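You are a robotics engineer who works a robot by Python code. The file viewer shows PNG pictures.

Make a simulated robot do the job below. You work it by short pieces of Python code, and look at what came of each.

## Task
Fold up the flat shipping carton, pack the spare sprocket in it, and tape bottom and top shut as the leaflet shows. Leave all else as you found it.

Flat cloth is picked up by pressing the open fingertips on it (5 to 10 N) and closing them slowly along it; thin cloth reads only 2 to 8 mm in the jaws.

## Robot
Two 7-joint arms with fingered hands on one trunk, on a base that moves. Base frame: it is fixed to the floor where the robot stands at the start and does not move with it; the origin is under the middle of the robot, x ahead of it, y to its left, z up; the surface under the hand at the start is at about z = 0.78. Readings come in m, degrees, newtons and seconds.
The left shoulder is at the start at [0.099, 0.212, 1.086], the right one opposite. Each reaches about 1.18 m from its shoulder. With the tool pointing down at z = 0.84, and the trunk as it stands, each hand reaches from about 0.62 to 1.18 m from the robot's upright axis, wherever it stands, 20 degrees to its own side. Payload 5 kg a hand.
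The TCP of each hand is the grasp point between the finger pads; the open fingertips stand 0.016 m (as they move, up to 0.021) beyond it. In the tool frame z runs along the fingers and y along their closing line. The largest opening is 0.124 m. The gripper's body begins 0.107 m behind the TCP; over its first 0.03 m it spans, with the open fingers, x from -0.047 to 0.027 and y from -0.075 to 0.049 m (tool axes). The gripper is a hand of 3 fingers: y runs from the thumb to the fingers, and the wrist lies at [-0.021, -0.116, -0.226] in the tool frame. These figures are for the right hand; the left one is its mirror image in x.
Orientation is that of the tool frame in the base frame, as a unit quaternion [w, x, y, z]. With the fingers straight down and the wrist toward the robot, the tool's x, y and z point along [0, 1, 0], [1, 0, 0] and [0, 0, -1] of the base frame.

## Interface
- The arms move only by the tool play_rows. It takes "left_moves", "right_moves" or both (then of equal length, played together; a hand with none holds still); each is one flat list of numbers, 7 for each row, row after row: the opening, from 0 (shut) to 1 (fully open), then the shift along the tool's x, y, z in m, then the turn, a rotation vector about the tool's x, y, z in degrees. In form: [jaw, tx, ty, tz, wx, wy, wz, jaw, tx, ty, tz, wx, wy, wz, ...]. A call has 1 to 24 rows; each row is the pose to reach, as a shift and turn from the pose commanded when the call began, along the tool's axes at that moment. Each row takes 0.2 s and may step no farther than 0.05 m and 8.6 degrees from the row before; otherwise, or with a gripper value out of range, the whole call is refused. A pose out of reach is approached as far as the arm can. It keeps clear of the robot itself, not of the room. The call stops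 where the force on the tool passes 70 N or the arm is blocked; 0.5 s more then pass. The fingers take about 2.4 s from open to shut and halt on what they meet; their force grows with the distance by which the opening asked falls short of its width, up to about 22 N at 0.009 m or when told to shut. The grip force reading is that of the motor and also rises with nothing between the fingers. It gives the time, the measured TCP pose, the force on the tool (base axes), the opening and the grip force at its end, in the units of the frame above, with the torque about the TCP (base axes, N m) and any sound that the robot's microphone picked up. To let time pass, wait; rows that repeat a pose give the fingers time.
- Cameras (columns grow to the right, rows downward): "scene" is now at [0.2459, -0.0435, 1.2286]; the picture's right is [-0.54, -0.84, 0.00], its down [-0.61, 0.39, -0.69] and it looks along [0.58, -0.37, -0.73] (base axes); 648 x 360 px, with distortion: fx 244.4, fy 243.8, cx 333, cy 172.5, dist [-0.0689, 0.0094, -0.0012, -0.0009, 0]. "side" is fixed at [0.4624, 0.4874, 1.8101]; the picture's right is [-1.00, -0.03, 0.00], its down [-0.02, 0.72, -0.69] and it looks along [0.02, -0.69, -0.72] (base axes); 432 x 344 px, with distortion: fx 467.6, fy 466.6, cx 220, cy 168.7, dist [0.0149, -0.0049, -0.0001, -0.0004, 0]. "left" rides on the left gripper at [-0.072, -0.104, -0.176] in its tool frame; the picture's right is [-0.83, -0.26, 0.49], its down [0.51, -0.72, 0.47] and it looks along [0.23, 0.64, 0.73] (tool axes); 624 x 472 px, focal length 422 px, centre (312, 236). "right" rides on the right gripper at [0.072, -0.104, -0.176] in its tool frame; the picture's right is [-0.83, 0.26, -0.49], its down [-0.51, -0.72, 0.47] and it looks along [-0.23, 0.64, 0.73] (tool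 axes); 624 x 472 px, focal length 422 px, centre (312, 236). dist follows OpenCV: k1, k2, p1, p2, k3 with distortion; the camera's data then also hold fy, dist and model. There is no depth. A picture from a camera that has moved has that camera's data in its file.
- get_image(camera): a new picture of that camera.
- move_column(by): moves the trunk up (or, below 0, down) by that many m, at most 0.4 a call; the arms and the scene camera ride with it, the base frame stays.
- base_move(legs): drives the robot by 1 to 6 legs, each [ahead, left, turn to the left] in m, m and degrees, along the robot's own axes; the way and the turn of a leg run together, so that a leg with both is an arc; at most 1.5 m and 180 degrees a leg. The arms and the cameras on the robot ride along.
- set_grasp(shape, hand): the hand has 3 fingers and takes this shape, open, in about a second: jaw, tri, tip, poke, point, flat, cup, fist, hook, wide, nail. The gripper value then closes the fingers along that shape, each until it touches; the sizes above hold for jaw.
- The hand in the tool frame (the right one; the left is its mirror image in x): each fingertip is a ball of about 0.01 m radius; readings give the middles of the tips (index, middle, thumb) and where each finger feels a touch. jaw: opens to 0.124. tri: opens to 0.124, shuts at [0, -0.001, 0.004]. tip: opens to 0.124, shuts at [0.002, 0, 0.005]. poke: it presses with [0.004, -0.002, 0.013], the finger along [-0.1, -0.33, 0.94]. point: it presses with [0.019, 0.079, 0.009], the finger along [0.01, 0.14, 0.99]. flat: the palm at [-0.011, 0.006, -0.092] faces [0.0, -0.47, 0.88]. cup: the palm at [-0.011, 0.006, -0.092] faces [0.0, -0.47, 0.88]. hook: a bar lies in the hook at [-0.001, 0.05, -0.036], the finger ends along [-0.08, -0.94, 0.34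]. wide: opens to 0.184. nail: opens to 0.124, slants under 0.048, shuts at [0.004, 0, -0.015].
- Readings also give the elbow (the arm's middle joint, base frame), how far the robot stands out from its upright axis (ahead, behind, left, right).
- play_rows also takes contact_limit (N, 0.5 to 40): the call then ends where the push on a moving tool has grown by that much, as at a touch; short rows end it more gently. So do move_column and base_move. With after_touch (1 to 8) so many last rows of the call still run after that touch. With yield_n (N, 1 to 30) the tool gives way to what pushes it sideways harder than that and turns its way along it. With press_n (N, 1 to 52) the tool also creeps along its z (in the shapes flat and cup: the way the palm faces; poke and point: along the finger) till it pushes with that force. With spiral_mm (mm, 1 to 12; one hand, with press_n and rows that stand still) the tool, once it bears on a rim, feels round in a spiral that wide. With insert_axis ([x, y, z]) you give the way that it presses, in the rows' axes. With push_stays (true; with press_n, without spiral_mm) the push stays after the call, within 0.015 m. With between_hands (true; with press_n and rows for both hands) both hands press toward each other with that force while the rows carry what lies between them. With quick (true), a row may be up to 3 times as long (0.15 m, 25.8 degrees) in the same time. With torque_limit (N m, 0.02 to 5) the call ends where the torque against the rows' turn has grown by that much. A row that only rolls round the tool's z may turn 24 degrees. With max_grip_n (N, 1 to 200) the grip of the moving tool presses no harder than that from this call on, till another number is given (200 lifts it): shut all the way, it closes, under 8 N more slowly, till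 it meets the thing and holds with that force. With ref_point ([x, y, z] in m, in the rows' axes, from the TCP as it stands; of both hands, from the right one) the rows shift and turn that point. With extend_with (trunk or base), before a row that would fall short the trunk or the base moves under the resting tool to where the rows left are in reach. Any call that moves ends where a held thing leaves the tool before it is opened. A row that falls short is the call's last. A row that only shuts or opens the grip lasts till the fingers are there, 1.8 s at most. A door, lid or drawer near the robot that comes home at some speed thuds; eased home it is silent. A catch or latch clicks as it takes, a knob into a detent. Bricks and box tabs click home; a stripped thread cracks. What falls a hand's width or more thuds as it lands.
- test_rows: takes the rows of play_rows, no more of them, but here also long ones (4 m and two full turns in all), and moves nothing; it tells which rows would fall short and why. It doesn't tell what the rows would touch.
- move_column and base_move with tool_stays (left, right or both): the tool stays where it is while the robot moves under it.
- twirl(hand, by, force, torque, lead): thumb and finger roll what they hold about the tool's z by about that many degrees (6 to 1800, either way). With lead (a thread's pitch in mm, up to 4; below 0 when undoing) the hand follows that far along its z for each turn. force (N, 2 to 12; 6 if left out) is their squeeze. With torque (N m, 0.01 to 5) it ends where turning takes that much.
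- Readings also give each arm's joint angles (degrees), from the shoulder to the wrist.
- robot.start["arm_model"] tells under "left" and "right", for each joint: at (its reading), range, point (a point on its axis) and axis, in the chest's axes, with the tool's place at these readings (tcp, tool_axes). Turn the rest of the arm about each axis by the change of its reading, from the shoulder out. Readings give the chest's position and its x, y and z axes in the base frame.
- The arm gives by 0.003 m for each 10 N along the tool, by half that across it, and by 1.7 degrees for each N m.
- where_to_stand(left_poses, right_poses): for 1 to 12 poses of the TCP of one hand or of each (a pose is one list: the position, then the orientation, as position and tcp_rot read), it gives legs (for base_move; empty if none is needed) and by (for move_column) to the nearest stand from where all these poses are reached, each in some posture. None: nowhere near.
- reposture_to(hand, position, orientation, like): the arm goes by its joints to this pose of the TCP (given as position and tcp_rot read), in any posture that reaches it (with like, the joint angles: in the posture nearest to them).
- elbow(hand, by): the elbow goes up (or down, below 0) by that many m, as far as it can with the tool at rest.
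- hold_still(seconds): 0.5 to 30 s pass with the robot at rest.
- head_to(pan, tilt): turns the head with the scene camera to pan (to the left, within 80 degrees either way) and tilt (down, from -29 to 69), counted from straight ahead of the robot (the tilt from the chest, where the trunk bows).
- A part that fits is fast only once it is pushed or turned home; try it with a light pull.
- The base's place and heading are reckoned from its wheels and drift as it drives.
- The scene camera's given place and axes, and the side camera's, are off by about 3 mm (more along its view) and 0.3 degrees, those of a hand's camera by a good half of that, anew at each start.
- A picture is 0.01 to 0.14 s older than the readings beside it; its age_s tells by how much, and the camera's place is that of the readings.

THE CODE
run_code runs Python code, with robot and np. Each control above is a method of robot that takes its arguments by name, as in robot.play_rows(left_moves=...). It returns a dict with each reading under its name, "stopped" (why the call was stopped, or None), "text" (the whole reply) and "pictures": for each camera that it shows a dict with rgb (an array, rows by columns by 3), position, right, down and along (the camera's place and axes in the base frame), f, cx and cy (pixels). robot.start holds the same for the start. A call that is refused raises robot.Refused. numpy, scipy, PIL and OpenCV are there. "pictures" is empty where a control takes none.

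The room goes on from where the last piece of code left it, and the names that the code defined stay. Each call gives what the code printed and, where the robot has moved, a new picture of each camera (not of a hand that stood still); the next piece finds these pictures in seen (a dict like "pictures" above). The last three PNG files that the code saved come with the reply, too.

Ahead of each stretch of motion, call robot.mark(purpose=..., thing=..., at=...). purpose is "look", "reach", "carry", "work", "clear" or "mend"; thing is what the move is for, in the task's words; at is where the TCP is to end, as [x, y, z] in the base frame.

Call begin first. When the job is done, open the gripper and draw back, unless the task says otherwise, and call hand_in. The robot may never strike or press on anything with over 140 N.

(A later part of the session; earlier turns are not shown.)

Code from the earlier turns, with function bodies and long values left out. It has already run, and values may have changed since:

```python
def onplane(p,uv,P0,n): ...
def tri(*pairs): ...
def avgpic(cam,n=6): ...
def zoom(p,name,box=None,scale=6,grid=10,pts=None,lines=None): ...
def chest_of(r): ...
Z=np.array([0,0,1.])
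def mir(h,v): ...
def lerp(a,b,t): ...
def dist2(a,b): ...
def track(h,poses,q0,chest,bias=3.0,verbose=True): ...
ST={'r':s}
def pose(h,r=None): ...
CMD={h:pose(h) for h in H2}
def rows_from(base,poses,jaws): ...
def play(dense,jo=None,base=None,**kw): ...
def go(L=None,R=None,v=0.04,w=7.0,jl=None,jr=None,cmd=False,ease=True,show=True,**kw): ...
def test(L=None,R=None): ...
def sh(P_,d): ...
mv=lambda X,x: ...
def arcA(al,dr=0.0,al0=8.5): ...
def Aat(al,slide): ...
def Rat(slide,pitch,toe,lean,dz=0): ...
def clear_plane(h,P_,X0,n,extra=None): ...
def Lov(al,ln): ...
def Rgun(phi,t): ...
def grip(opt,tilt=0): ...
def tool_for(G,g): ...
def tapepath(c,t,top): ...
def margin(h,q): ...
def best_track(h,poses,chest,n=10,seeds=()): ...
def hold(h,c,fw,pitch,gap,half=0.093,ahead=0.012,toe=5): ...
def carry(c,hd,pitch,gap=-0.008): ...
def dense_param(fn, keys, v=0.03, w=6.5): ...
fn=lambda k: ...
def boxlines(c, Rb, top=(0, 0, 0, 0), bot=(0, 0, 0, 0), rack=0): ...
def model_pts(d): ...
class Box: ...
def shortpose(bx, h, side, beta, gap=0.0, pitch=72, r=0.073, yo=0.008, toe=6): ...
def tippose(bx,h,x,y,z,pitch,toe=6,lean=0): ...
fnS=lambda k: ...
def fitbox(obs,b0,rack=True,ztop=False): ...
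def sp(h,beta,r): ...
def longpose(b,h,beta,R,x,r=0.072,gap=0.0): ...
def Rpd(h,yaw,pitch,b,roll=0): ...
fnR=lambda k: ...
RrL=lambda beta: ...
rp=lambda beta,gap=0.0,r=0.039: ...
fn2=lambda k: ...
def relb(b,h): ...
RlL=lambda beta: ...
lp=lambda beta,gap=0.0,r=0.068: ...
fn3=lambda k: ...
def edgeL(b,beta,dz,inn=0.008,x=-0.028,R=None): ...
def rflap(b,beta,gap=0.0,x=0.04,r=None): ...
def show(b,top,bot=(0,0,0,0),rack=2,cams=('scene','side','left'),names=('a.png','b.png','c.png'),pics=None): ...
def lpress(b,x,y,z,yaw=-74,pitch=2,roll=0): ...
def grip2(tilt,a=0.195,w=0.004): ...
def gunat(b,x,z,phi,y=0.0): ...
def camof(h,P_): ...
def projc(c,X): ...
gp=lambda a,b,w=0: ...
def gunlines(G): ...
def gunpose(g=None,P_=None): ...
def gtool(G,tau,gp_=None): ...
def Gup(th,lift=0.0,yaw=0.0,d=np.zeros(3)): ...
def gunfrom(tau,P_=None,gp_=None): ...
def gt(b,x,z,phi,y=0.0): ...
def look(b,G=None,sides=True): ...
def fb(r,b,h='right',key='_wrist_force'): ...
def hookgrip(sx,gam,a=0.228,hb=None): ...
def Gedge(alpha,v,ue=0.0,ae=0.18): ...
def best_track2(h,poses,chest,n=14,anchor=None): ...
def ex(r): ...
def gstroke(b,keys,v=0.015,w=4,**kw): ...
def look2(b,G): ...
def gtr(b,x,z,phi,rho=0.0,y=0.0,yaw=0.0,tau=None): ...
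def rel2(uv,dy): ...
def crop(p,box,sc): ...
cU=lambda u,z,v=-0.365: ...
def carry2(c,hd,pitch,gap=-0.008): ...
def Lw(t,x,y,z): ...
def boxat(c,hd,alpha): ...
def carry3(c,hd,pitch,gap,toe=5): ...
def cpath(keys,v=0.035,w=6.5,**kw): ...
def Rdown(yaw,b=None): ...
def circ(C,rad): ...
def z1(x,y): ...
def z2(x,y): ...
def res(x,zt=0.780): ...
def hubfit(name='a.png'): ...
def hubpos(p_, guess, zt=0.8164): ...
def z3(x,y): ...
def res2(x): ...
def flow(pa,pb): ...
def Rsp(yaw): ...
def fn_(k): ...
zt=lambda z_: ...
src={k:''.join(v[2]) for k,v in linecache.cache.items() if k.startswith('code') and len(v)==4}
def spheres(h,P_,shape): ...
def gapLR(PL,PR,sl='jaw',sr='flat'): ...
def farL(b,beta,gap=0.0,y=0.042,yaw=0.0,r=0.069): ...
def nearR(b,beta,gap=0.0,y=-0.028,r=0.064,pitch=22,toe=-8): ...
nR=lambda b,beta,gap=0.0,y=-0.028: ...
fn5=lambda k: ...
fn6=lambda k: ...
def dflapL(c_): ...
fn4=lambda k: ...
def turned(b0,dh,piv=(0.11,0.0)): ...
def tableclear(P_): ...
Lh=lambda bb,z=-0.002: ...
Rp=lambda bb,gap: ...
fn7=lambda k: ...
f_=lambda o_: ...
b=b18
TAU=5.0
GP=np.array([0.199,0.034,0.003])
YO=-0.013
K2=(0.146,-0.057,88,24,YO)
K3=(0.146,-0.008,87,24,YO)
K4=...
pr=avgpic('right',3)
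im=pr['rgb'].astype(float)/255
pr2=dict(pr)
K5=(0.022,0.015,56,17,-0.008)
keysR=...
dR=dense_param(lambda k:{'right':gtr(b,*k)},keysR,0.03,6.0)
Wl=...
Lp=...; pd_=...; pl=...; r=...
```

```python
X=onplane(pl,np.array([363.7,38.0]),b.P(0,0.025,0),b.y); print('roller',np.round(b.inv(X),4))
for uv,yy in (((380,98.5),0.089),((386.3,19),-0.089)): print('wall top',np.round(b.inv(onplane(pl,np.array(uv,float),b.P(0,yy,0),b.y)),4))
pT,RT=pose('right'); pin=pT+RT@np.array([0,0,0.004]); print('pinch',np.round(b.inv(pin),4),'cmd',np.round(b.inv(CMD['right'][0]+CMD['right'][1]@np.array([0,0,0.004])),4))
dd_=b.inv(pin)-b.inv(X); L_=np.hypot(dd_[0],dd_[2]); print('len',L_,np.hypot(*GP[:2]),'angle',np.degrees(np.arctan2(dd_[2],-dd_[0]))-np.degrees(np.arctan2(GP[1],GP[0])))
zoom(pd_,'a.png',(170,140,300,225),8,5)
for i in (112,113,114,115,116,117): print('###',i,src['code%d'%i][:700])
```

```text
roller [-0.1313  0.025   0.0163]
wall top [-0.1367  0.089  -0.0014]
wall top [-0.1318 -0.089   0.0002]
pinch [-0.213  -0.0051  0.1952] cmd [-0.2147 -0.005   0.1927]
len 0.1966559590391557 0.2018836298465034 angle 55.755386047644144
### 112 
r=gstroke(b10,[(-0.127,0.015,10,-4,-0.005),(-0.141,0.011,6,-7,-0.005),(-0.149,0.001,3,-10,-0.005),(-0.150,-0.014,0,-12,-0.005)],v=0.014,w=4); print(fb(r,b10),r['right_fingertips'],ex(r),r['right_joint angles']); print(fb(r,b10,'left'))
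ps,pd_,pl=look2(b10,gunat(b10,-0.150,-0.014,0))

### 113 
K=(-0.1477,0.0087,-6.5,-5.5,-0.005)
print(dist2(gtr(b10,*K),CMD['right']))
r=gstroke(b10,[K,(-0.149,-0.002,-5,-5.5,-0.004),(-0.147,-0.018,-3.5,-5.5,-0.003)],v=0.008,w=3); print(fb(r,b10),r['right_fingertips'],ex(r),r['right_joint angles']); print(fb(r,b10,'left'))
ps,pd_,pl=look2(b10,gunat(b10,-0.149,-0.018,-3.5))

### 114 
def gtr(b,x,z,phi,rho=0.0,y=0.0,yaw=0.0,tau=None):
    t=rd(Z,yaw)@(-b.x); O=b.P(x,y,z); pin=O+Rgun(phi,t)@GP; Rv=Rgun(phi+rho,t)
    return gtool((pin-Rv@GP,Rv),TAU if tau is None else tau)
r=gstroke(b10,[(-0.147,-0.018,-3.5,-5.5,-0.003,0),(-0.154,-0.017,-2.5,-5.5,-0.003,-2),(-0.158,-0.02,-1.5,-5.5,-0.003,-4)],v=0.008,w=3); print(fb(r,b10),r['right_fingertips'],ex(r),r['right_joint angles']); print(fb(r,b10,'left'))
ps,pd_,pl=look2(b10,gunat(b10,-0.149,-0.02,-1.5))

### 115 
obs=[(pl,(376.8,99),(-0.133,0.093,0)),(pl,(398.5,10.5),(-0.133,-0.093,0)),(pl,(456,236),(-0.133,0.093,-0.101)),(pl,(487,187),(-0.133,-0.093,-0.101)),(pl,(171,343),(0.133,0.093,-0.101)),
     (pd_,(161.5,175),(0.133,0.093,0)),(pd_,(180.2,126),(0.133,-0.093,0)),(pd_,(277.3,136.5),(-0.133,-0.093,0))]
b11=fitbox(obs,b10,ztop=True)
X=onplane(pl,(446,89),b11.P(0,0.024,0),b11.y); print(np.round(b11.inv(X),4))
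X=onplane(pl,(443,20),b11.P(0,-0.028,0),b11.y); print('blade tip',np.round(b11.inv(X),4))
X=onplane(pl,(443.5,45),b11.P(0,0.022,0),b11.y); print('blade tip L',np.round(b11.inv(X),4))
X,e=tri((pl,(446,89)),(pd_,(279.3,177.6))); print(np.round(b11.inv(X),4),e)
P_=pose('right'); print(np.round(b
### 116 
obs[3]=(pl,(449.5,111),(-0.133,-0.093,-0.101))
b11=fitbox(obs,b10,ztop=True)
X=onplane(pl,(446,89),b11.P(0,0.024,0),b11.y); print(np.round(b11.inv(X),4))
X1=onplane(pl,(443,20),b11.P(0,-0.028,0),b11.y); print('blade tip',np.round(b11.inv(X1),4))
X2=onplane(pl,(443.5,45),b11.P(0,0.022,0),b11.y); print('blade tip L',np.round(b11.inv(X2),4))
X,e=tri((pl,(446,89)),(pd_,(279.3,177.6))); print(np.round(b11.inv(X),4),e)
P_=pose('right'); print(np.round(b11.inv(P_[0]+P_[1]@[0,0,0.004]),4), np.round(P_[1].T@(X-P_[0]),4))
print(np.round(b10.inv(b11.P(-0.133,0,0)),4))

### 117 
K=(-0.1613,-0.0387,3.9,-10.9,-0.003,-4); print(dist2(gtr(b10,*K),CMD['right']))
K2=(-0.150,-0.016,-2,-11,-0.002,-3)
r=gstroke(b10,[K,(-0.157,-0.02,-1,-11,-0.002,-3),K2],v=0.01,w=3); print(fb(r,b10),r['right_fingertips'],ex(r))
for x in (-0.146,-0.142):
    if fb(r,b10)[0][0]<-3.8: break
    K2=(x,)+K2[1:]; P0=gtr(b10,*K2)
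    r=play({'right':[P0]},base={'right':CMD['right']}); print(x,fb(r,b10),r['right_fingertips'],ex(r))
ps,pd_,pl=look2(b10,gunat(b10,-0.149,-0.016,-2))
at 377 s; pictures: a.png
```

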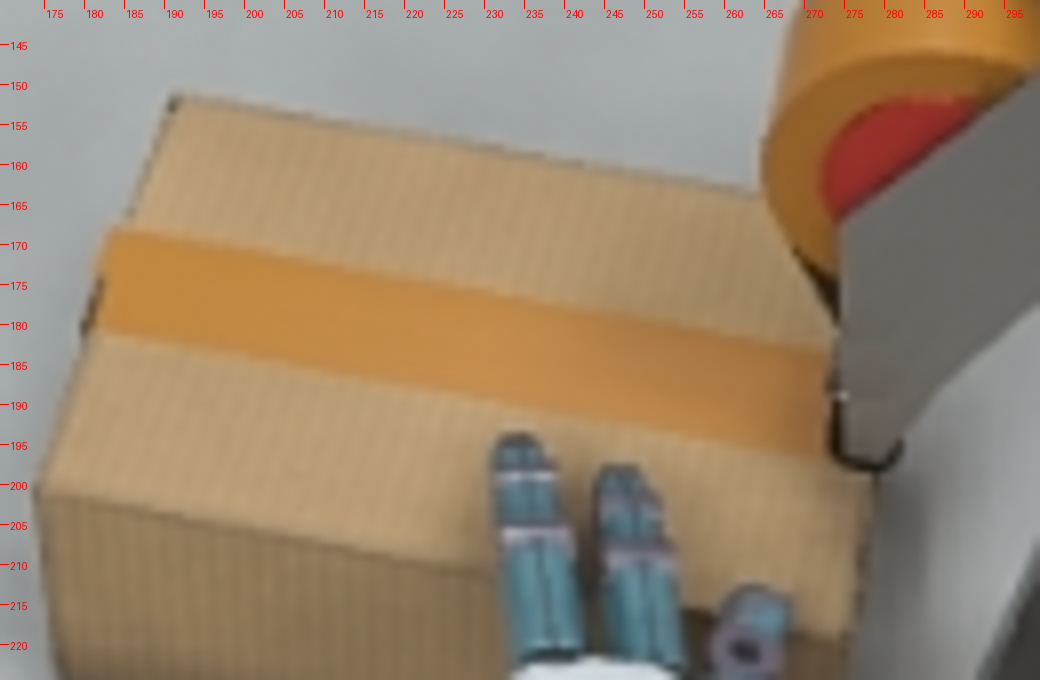

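```python
GP=np.array([0.194,0.034,0.003])
Kc=(-0.133,0.0138,55.8,12.2,-0.008,0); print(dist2(gtr(b,*Kc),CMD['right']))
K7=(-0.157,-0.014,-1,-11,-0.003,-2)
keys=[Kc,(-0.131,0.0155,42,3,-0.007,0),(-0.132,0.016,26,-5,-0.005,0),(-0.145,0.015,12,-9,-0.004,-1),(-0.158,0.002,3,-11,-0.003,-2),K7]
print([tableclear(gtr(b,*k)) for k in keys+[(-0.143,-0.05,-1,-11,-0.003,-2)]])
d=dense_param(lambda k:{'right':gtr(b,*k)},keys,0.03,5.5); print(len(d['right']))
tr=robot.test_rows(right_moves=rows_from(CMD['right'],d['right'],[0]*len(d['right'])))['text']; print(tr)
if tr.startswith('every row'):
    r=play(d,None,{'right':CMD['right']}); print(fb(r,b),r['right_fingertips'],ex(r),r['right_joint angles'],dist2(pose('right'),CMD['right'])); print(fb(r,b,'left'))
    ps,pd_,pl=look2(b,gunat(b,-0.157,-0.014,-1,0.0))
```

```text
(np.float64(0.0010114611587264191), np.float64(0.0))
[0.183, 0.137, 0.09, 0.065, 0.053, 0.041, 0.026]
16
every row is in reach
right fingertips at the last pose, as now bent (base frame): [[0.102, -0.262, 0.911], [0.124, -0.266, 0.921], [0.115, -0.266, 0.878]]
(array([-0.44,  0.62, -3.9 ]), array([-0.021,  0.343, -0.01 ])) [[0.0078, 0.013, 0.0051], [-0.0142, 0.0094, 0.0001], [0.0027, -0.023, 0.0034]] [('heard', 'snap'), ('stops so far', '1, the hardest at 72 N')] [32.5, 26.7, -44.9, 103.9, -25.3, 62.2, 54.2] (np.float64(0.0013443902021795576), np.float64(0.9040688055935471))
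(array([-0.5 , -6.34, 23.  ]), array([-1.888, -0.837, -0.29 ]))
at 381 s; pictures: scene, right, side, a.png, b.png, c.png
```

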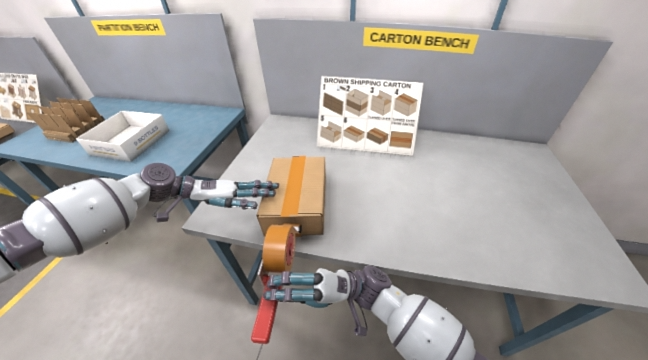

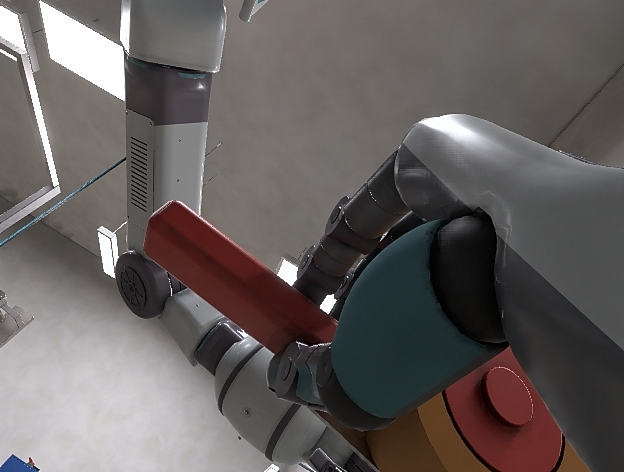

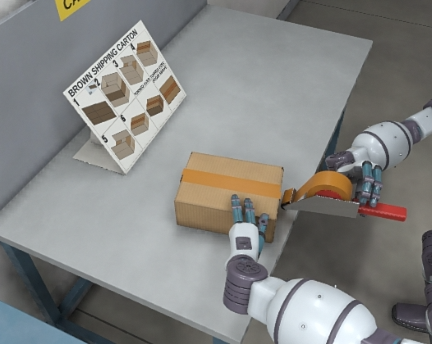

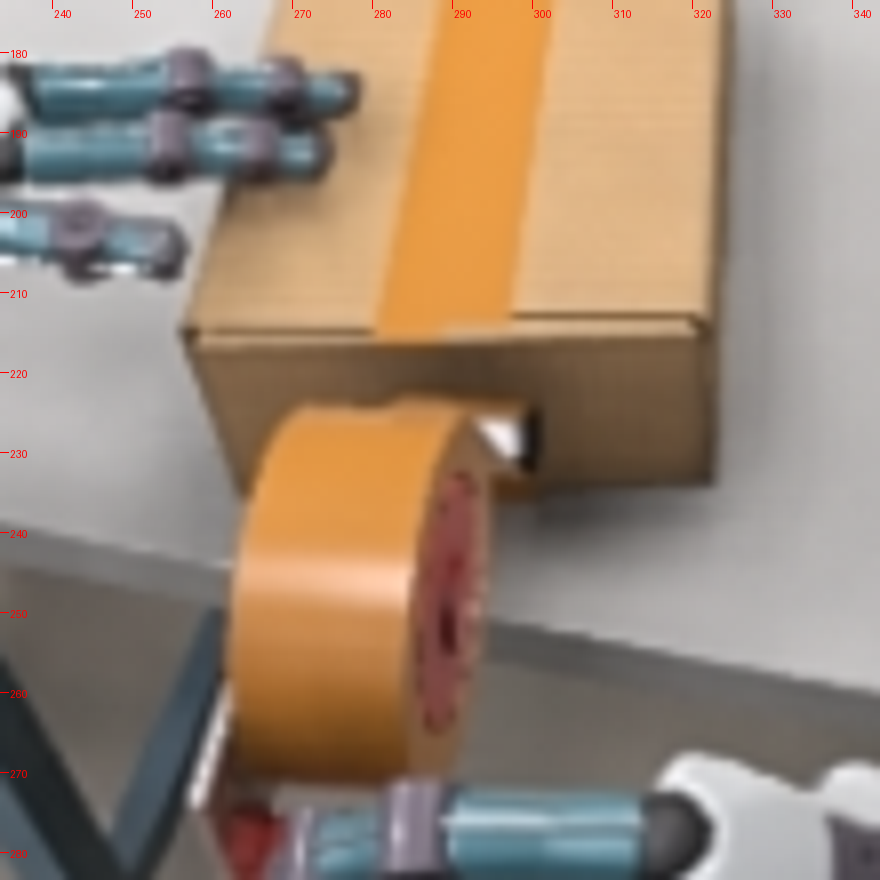

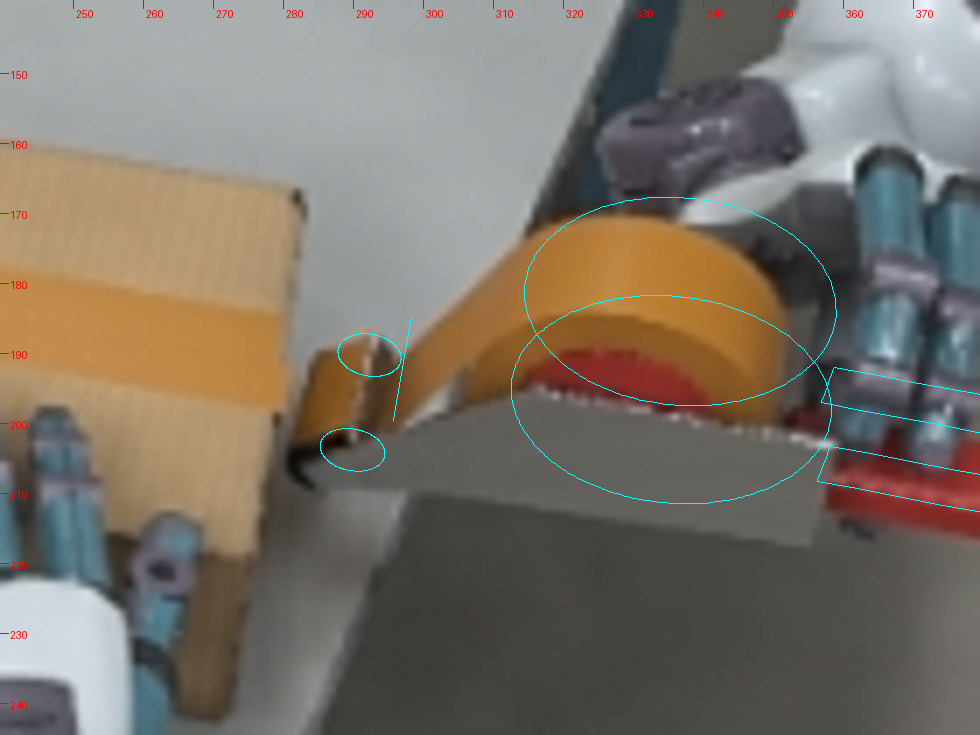

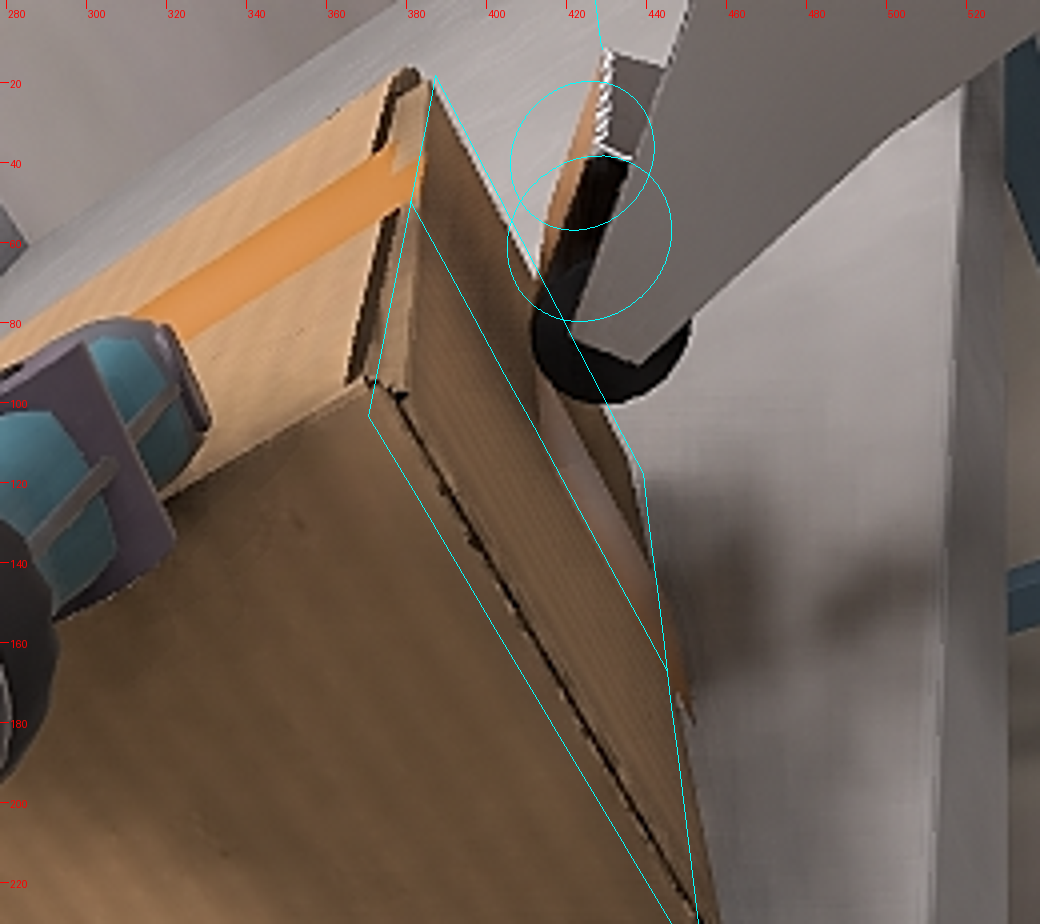

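```python
X=onplane(pl,np.array([431.2,80.8]),b.P(0,0.025,0),b.y); print('roller',np.round(b.inv(X),4))
Xt,e=tri((pl,np.array([431.2,80.8])),(pd_,np.array([285.3+2.2,206.5]))); print('tri',np.round(b.inv(Xt),4),e)
pT,RT=pose('right'); pin=pT+RT@np.array([0,0,0.004]); print('pinch',np.round(b.inv(pin),4))
dd_=b.inv(pin)-b.inv(X); L_=np.hypot(dd_[0],dd_[2]); print('len',L_,'angle',np.degrees(np.arctan2(dd_[2],-dd_[0]))-np.degrees(np.arctan2(GP[1],GP[0])))
print(ST['r']['right_touch'],ST['r']['right_gripper_force'],ST['r']['right_width'])
K8=(0.166,-0.045,91,-2,-0.008,0)
keysB=[K7,(-0.166,0.04,8,-11,-0.006,-1),(-0.10,0.062,38,-9,-0.012,0),(0.03,0.06,68,-5,-0.012,0),(0.15,0.042,88,-2,-0.010,0),(0.168,0.0,91,-2,-0.008,0),K8]
dB=dense_param(lambda k:{'right':gtr(b,*k)},keysB,0.042,7); print(len(dB['right']))
print(robot.test_rows(right_moves=rows_from(CMD['right'],dB['right'],[0]*len(dB['right'])))['text'])
o=track('right',dB['right'][1::2],ST['r']['right_joint angles'],chest_of(ST['r']),bias=1.0)
pr=avgpic('right',3); im=pr['rgb'].astype(float)/255; pr2=dict(pr); pr2['rgb']=(255*im**0.6).astype(np.uint8); zoom(pr2,'a.png',(100,160,624,472),2.2,20)
```

```text
roller [-0.1546  0.025  -0.0268]
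tri [-0.1532  0.0228 -0.0277] [1.93, 0.42]
pinch [-0.3507  0.0079  0.0168]
len 0.20086990266508645 angle 2.603551700420889
[[0.0106, 0.0082, 0.005], [-0.0141, 0.0023, 0.0015], [0.0008, -0.0167, 0.0046]] 22.0 0.013
20
every row is in reach
right fingertips at the last pose, as now bent (base frame): [[0.667, -0.395, 1.036], [0.661, -0.396, 1.013], [0.629, -0.388, 1.031]]
r [ 33.  29. -44. 113. -23.  54.  61.] err 0.000 elbow [-0.35 -0.99  0.84] wrist [-0.11 -0.62  0.85]
r [ 35.  31. -43. 118. -17.  44.  71.] err 0.000 elbow [-0.34 -1.    0.85] wrist [-0.1  -0.63  0.9 ]
r [ 40.  31. -43. 119. -11.  32.  83.] err 0.000 elbow [-0.3  -0.99  0.86] wrist [-0.07 -0.62  0.95]
r [ 47.  31. -43. 116.  -5.  22.  93.] err 0.000 elbow [-0.26 -0.99  0.88] wrist [-0.03 -0.62  0.98]
r [ 55.  31. -46. 111.   2.  14. 102.] err 0.000 elbow [-0.2  -0.98  0.91] wrist [ 0.02 -0.61  1.01]
r [ 65.  31. -50. 103.   9.   9. 111.] err 0.000 elbow [-0.15 -0.97  0.95] wrist [ 0.08 -0.6   1.04]
r [ 76.  31. -58.  93.  16.   8. 120.] err 0.000 elbow [-0.09 -0.95  1.01] wrist [ 0.15 -0.59  1.06]
r [ 88.  28. -70.  79.  24.  10. 129.] err 0.000 elbow [-0.05 -0.92  1.07] wrist [ 0.23 -0.57  1.07]
r [ 95.  24. -81.  65.  29.  17. 136.] err 0.000 elbow [-0.02 -0.88  1.11] wrist [ 0.28 -0.56  1.05]
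r [ 92.  21. -82.  60.  29.  21. 133.] err 0.000 elbow [-0.03 -0.86  1.09] wrist [ 0.28 -0.56  0.99]
at 381 s; pictures: scene, side, a.png
```

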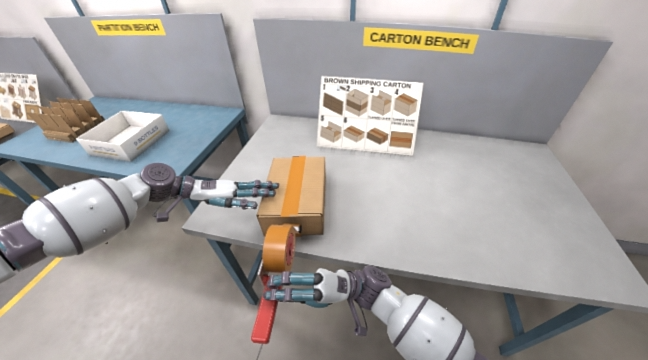

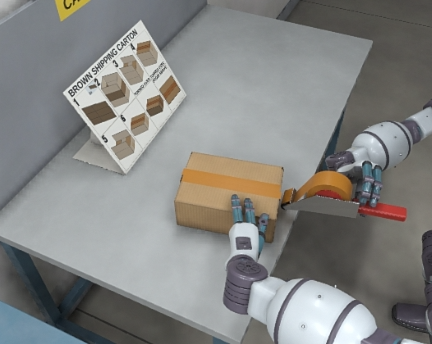

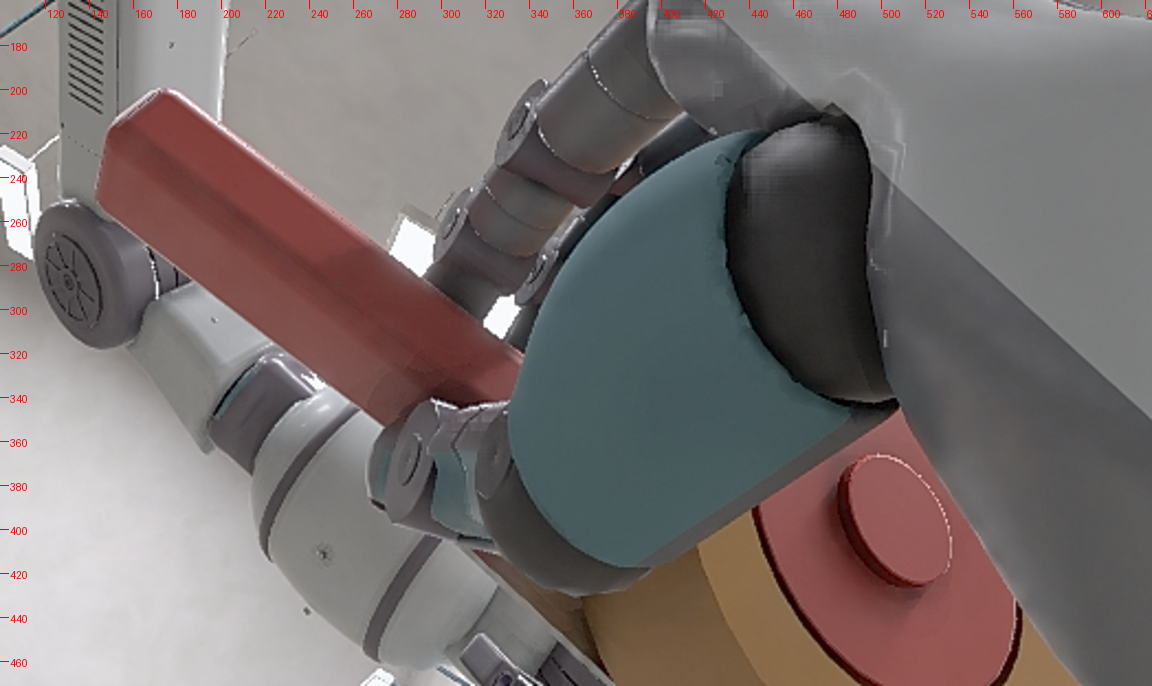

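```python
robot.mark(purpose='mend',thing='tape on the top of the carton',at=[float(x) for x in gtr(b,*K8)[0]])
Lp2=sh(Lp,-b.y*0.002+Z*0.001); N=len(dB['right']); dB['left']=[lerp(Lp,Lp2,min(1,(i+1)/3)) for i in range(N)]
r=play(dB,None,dict(CMD)); print(fb(r,b),r['right_fingertips'],ex(r),r['right_joint angles'],dist2(pose('right'),CMD['right'])); print(fb(r,b,'left'),relb(b,'left'))
ps,pd_=look(b,gunfrom(TAU))
pr=avgpic('right',3); zoom(pr,'c.png',None,1.7,40,lines=gunlines(gunfrom(TAU)))
```

```text
(array([ 0.12,  1.35, -3.5 ]), array([-0.048,  0.082,  0.   ])) [[0.0088, 0.0131, 0.0049], [-0.015, 0.0112, 0.0016], [-0.0018, -0.0236, 0.0038]] [('stops so far', '1, the hardest at 72 N')] [90.7, 20.7, -78.8, 59.1, 22.1, 20.5, 138.4] (np.float64(0.003224518083953635), np.float64(0.2871900273666824))
(array([-1.01, -4.4 , 19.9 ]), array([-1.887, -0.888, -0.27 ])) ('tips', [[-0.0563, 0.0592, 0.0091], [-0.0227, 0.0549, 0.0082]], 'touch', [[-0.0566, 0.059, 0.0021], [-0.0224, 0.0547, 0.0023], None])
at 385 s; pictures: scene, right, left, side, a.png, b.png, c.png
```

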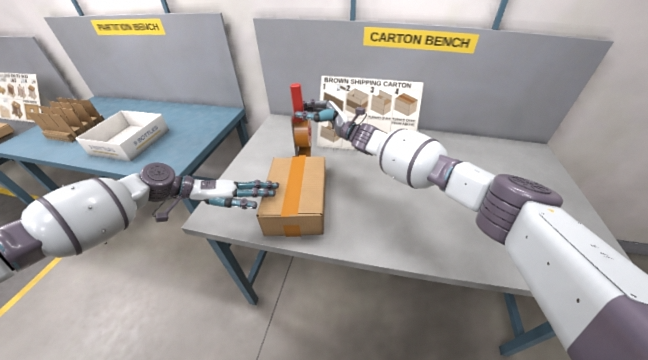

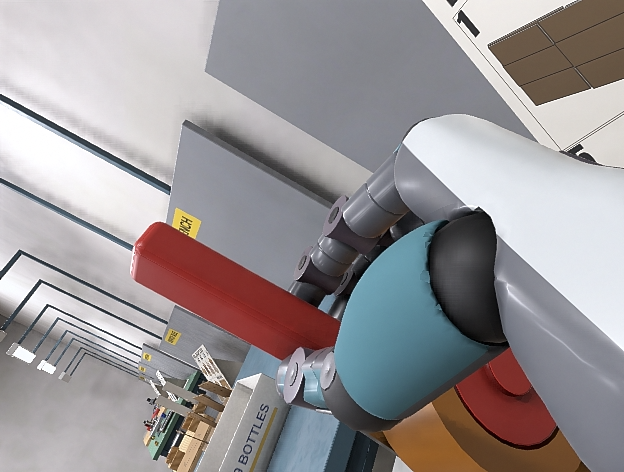

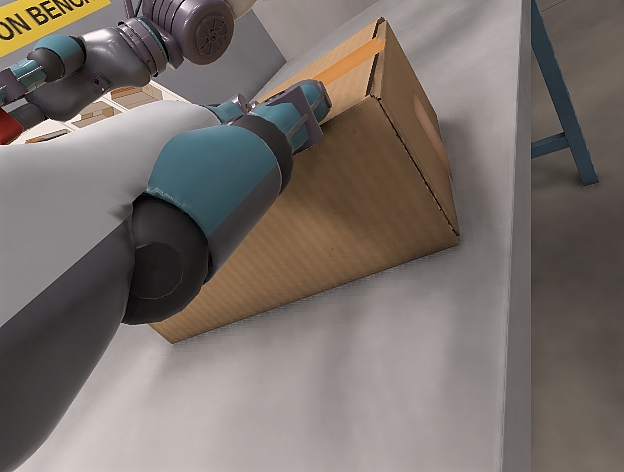

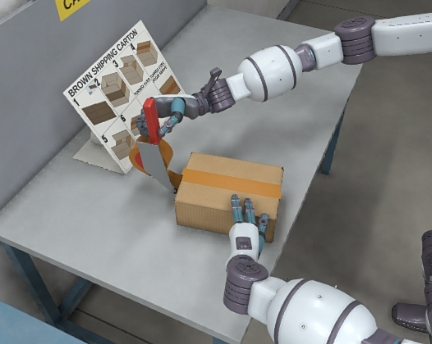

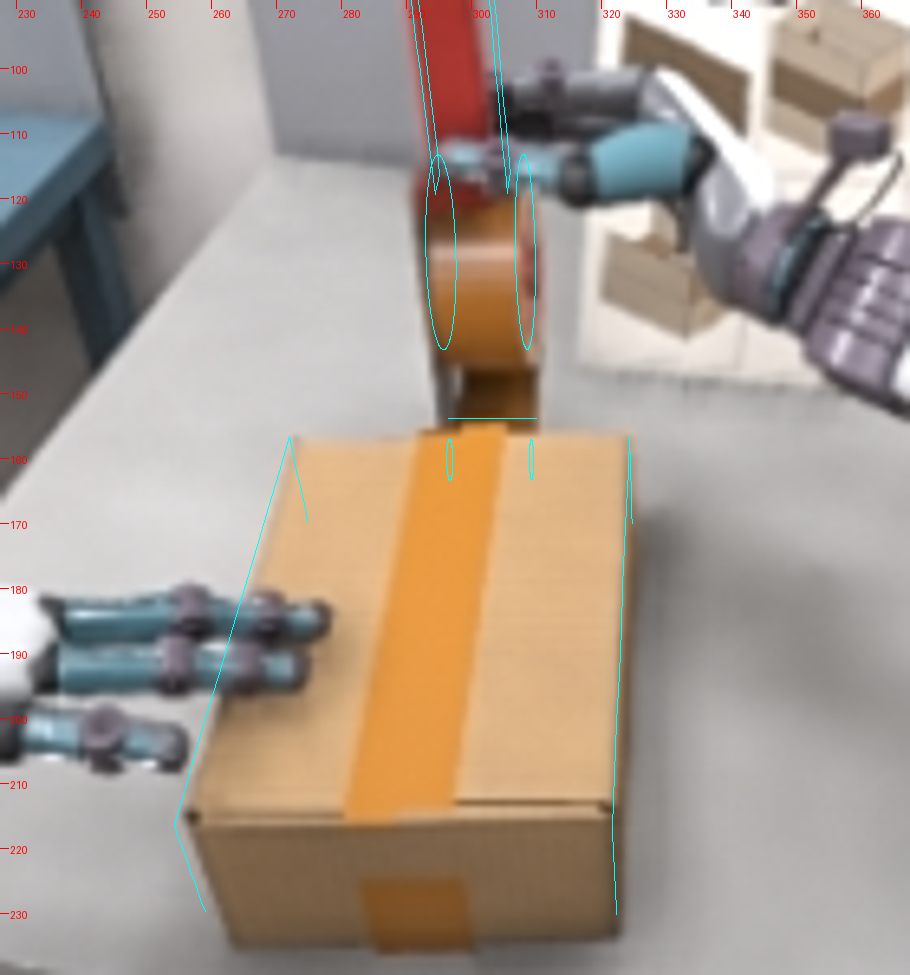

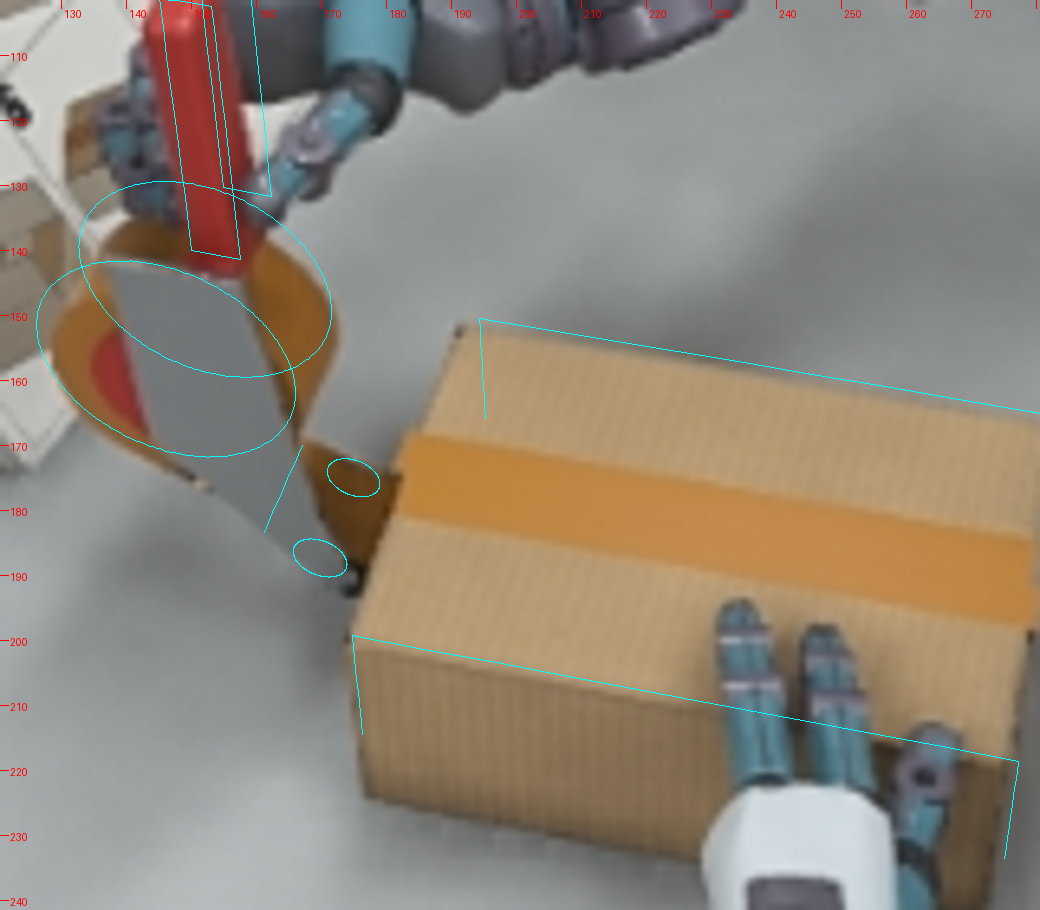

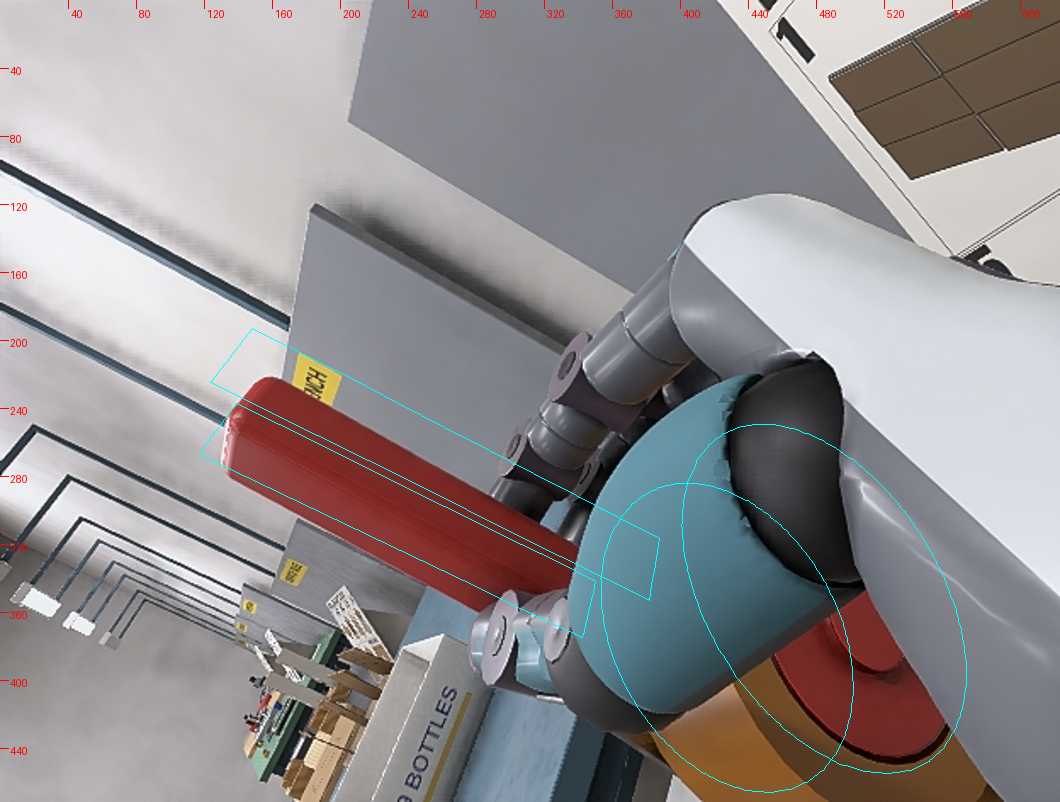

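```python
GP=np.array([0.204,0.035,0.003]); YO=-0.013
Kc=(0.1646,-0.055,91,-2,-0.008); print(dist2(gtr(b,*Kc),CMD['right']))
K2=(0.146,-0.057,88,22,YO)
d=dense_param(lambda k:{'right':gtr(b,*k)},[Kc,(0.152,-0.057,90,0,-0.009),(0.146,-0.057,89,8,-0.011),K2],0.012,4); d['right']+=[d['right'][-1]]*2
r=play(d,None,{'right':CMD['right']}); print(fb(r,b),fb(r,b,key='_mean force')[0],r['right_fingertips'],r['right_touch'],ex(r),r['right_joint angles'],dist2(pose('right'),CMD['right']))
ps,pd_=look(b,gunat(b,0.146,-0.057,88,0.0))
pr=avgpic('right',3); zoom(pr,'c.png',(80,160,624,472),2.0,20)
```

```text
(np.float64(0.00022642475744847886), np.float64(0.0))
(array([ 4.69,  0.07, -3.7 ]), array([-0.063, -0.718, -0.08 ])) [ 3.77  0.01 -4.19] [[0.0091, 0.0104, 0.0036], [-0.0156, 0.0186, 0.0044], [-0.0066, -0.0228, 0.0023]] [[0.005, 0.0037, 0.0038], [-0.0176, 0.0129, 0.0037], [-0.0041, -0.0163, 0.0039]] [('heard', 'rip'), ('stops so far', '1, the hardest at 72 N')] [99.4, 27.2, -92.4, 72.0, 30.8, 8.5, 155.3] (np.float64(0.004719916734260302), np.float64(1.0864619171725014))
at 388 s; pictures: scene, right, left, side, a.png, b.png, c.png
```

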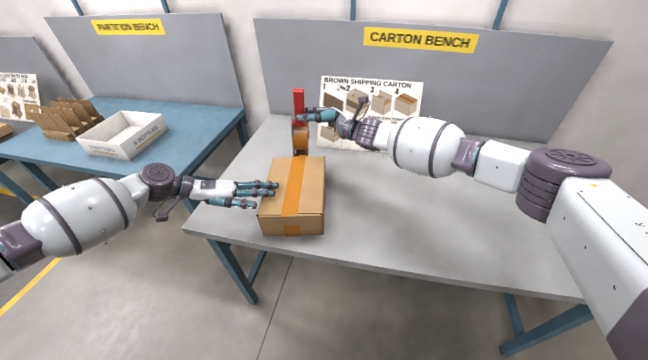

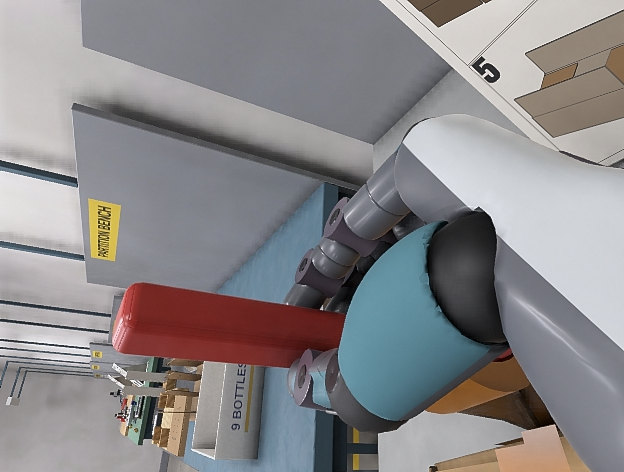

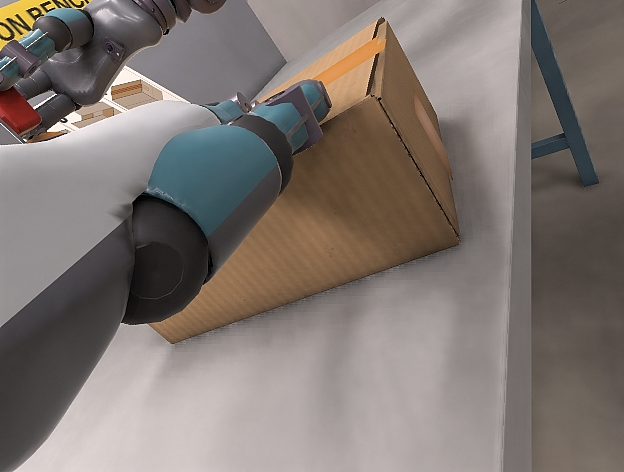

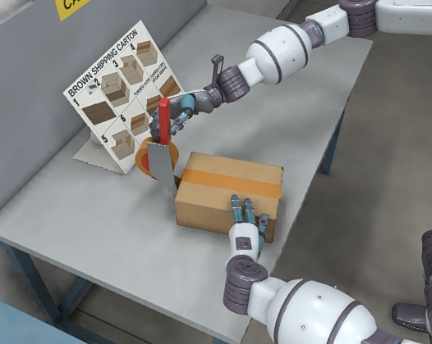

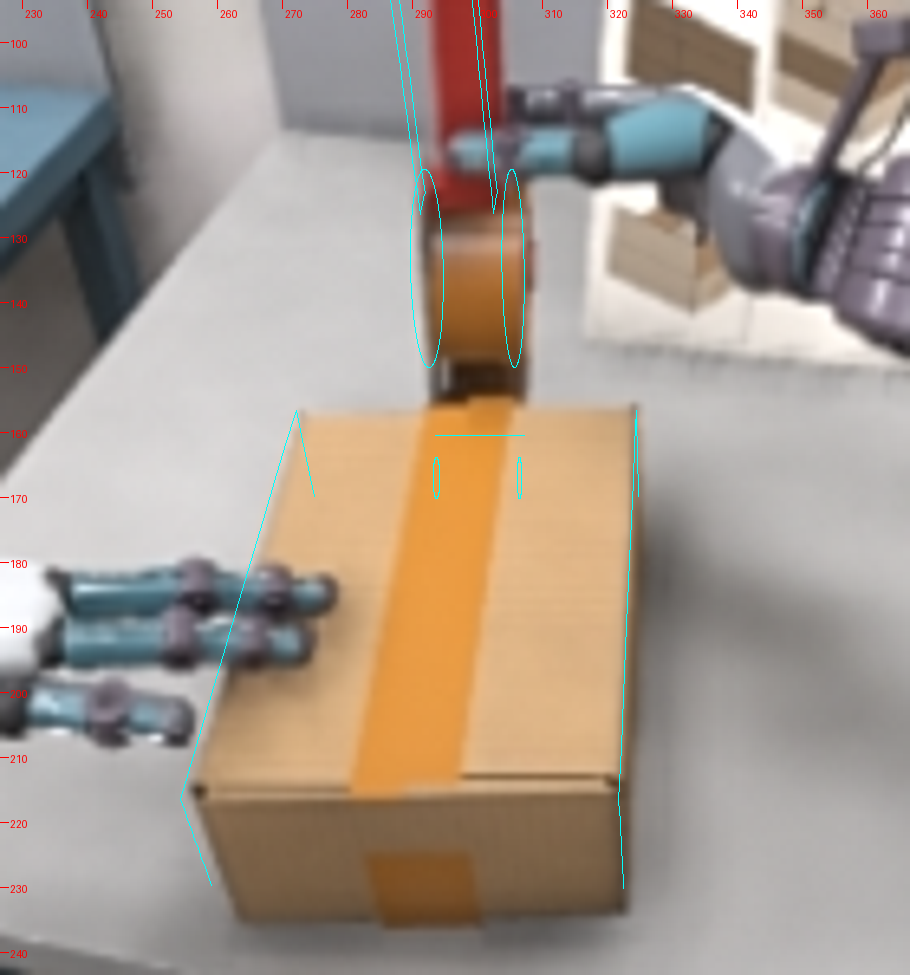

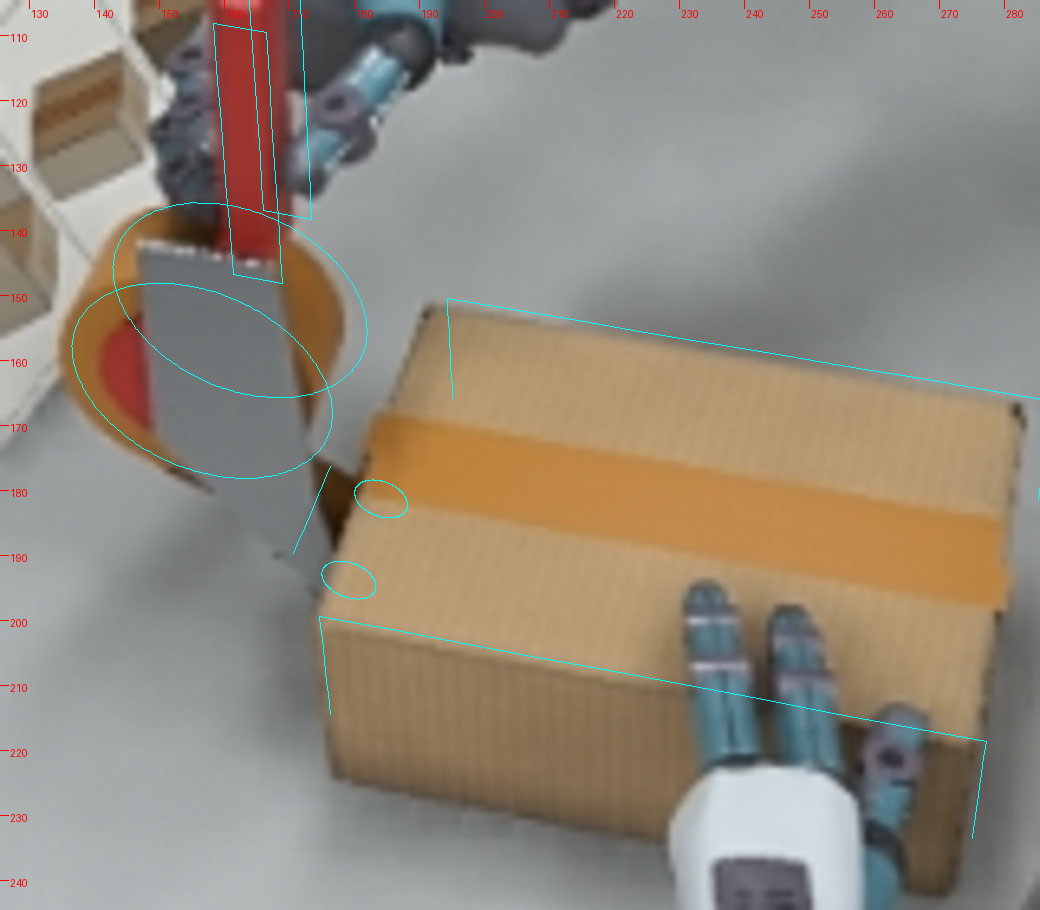

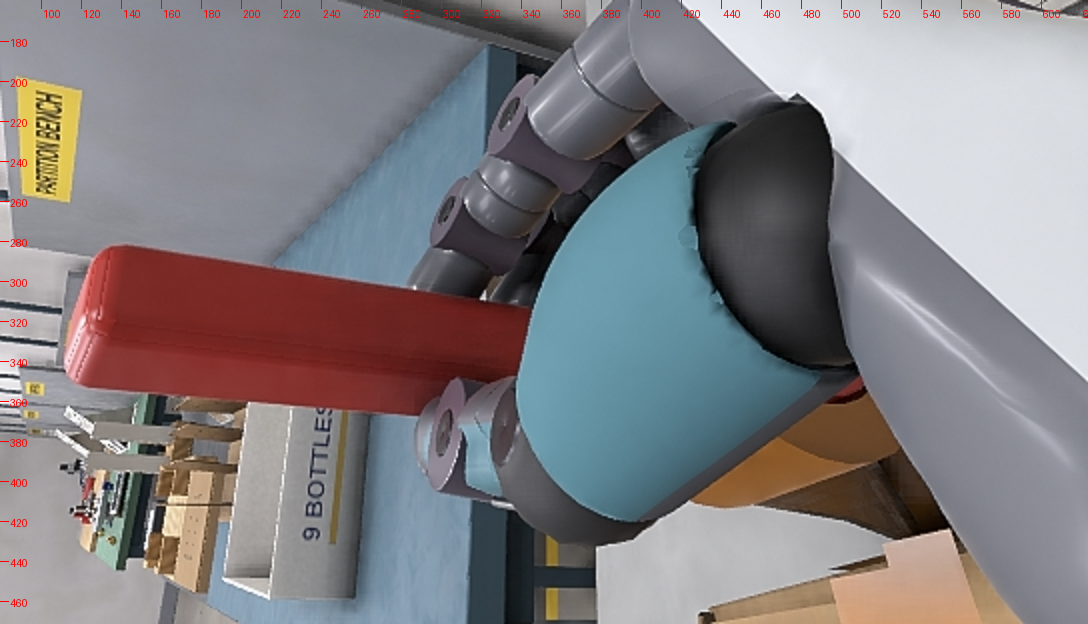

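```python
robot.mark(purpose='work',thing='tape on the top of the carton',at=[float(x) for x in gtr(b,-0.1495,-0.048,-1,-11)[0]])
K3=(0.146,-0.008,87,23,YO)
r=gstroke(b,[K2,K3],v=0.008); print(fb(r,b),r['right_fingertips'],ex(r))
if not r['stopped']:
    K4=(0.105,0.0145,56,16,-0.010)
    r=gstroke(b,[K3,(0.145,0.002,76,19,-0.012),(0.139,0.011,66,18,-0.012),(0.128,0.0145,59,17,-0.011),K4],v=0.013,w=4.5); print(fb(r,b),r['right_fingertips'],ex(r),r['right_joint angles'])
if not r['stopped']:
    K6=(-0.100,0.015,53,15,-0.008)
    r=gstroke(b,[K4,(0.02,0.015,56,16,-0.008),K6],v=0.016); print(fb(r,b),r['right_fingertips'],ex(r),r['right_joint angles'])
print(fb(r,b,'left'))
ps,pd_,pl=look2(b,gunat(b,-0.100,0.015,53,0.0))
```

```text
(array([ 4.56,  0.65, -3.8 ]), array([-0.033, -0.763, -0.1  ])) [[0.0084, 0.0117, 0.004], [-0.0149, 0.0197, 0.0047], [-0.0049, -0.0218, 0.0038]] [('heard', 'snap, rip'), ('stops so far', '1, the hardest at 72 N')]
(array([1.62, 1.06, 4.4 ]), array([ 0.023, -0.547, -0.01 ])) [[0.0081, 0.0127, 0.0048], [-0.0166, 0.0177, 0.0044], [0.0006, -0.0233, 0.0041]] [('heard', 'rip, rip'), ('stops so far', '1, the hardest at 72 N')] [70.3, 30.7, -57.4, 94.9, 22.0, 8.9, 109.7]
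(array([ 1.2 , -0.36,  4.  ]), array([ 0.007, -0.52 ,  0.02 ])) [[0.0081, 0.0127, 0.0048], [-0.0175, 0.0165, 0.0041], [0.0006, -0.0233, 0.0041]] [('heard', 'rip, rip, rip'), ('stops so far', '1, the hardest at 72 N')] [44.0, 32.8, -44.4, 123.9, 15.7, -2.5, 97.2]
(array([-1.76, -2.82, 19.9 ]), array([-1.934, -0.908, -0.28 ]))
at 396 s; pictures: scene, right, left, side, a.png, b.png, c.png
```

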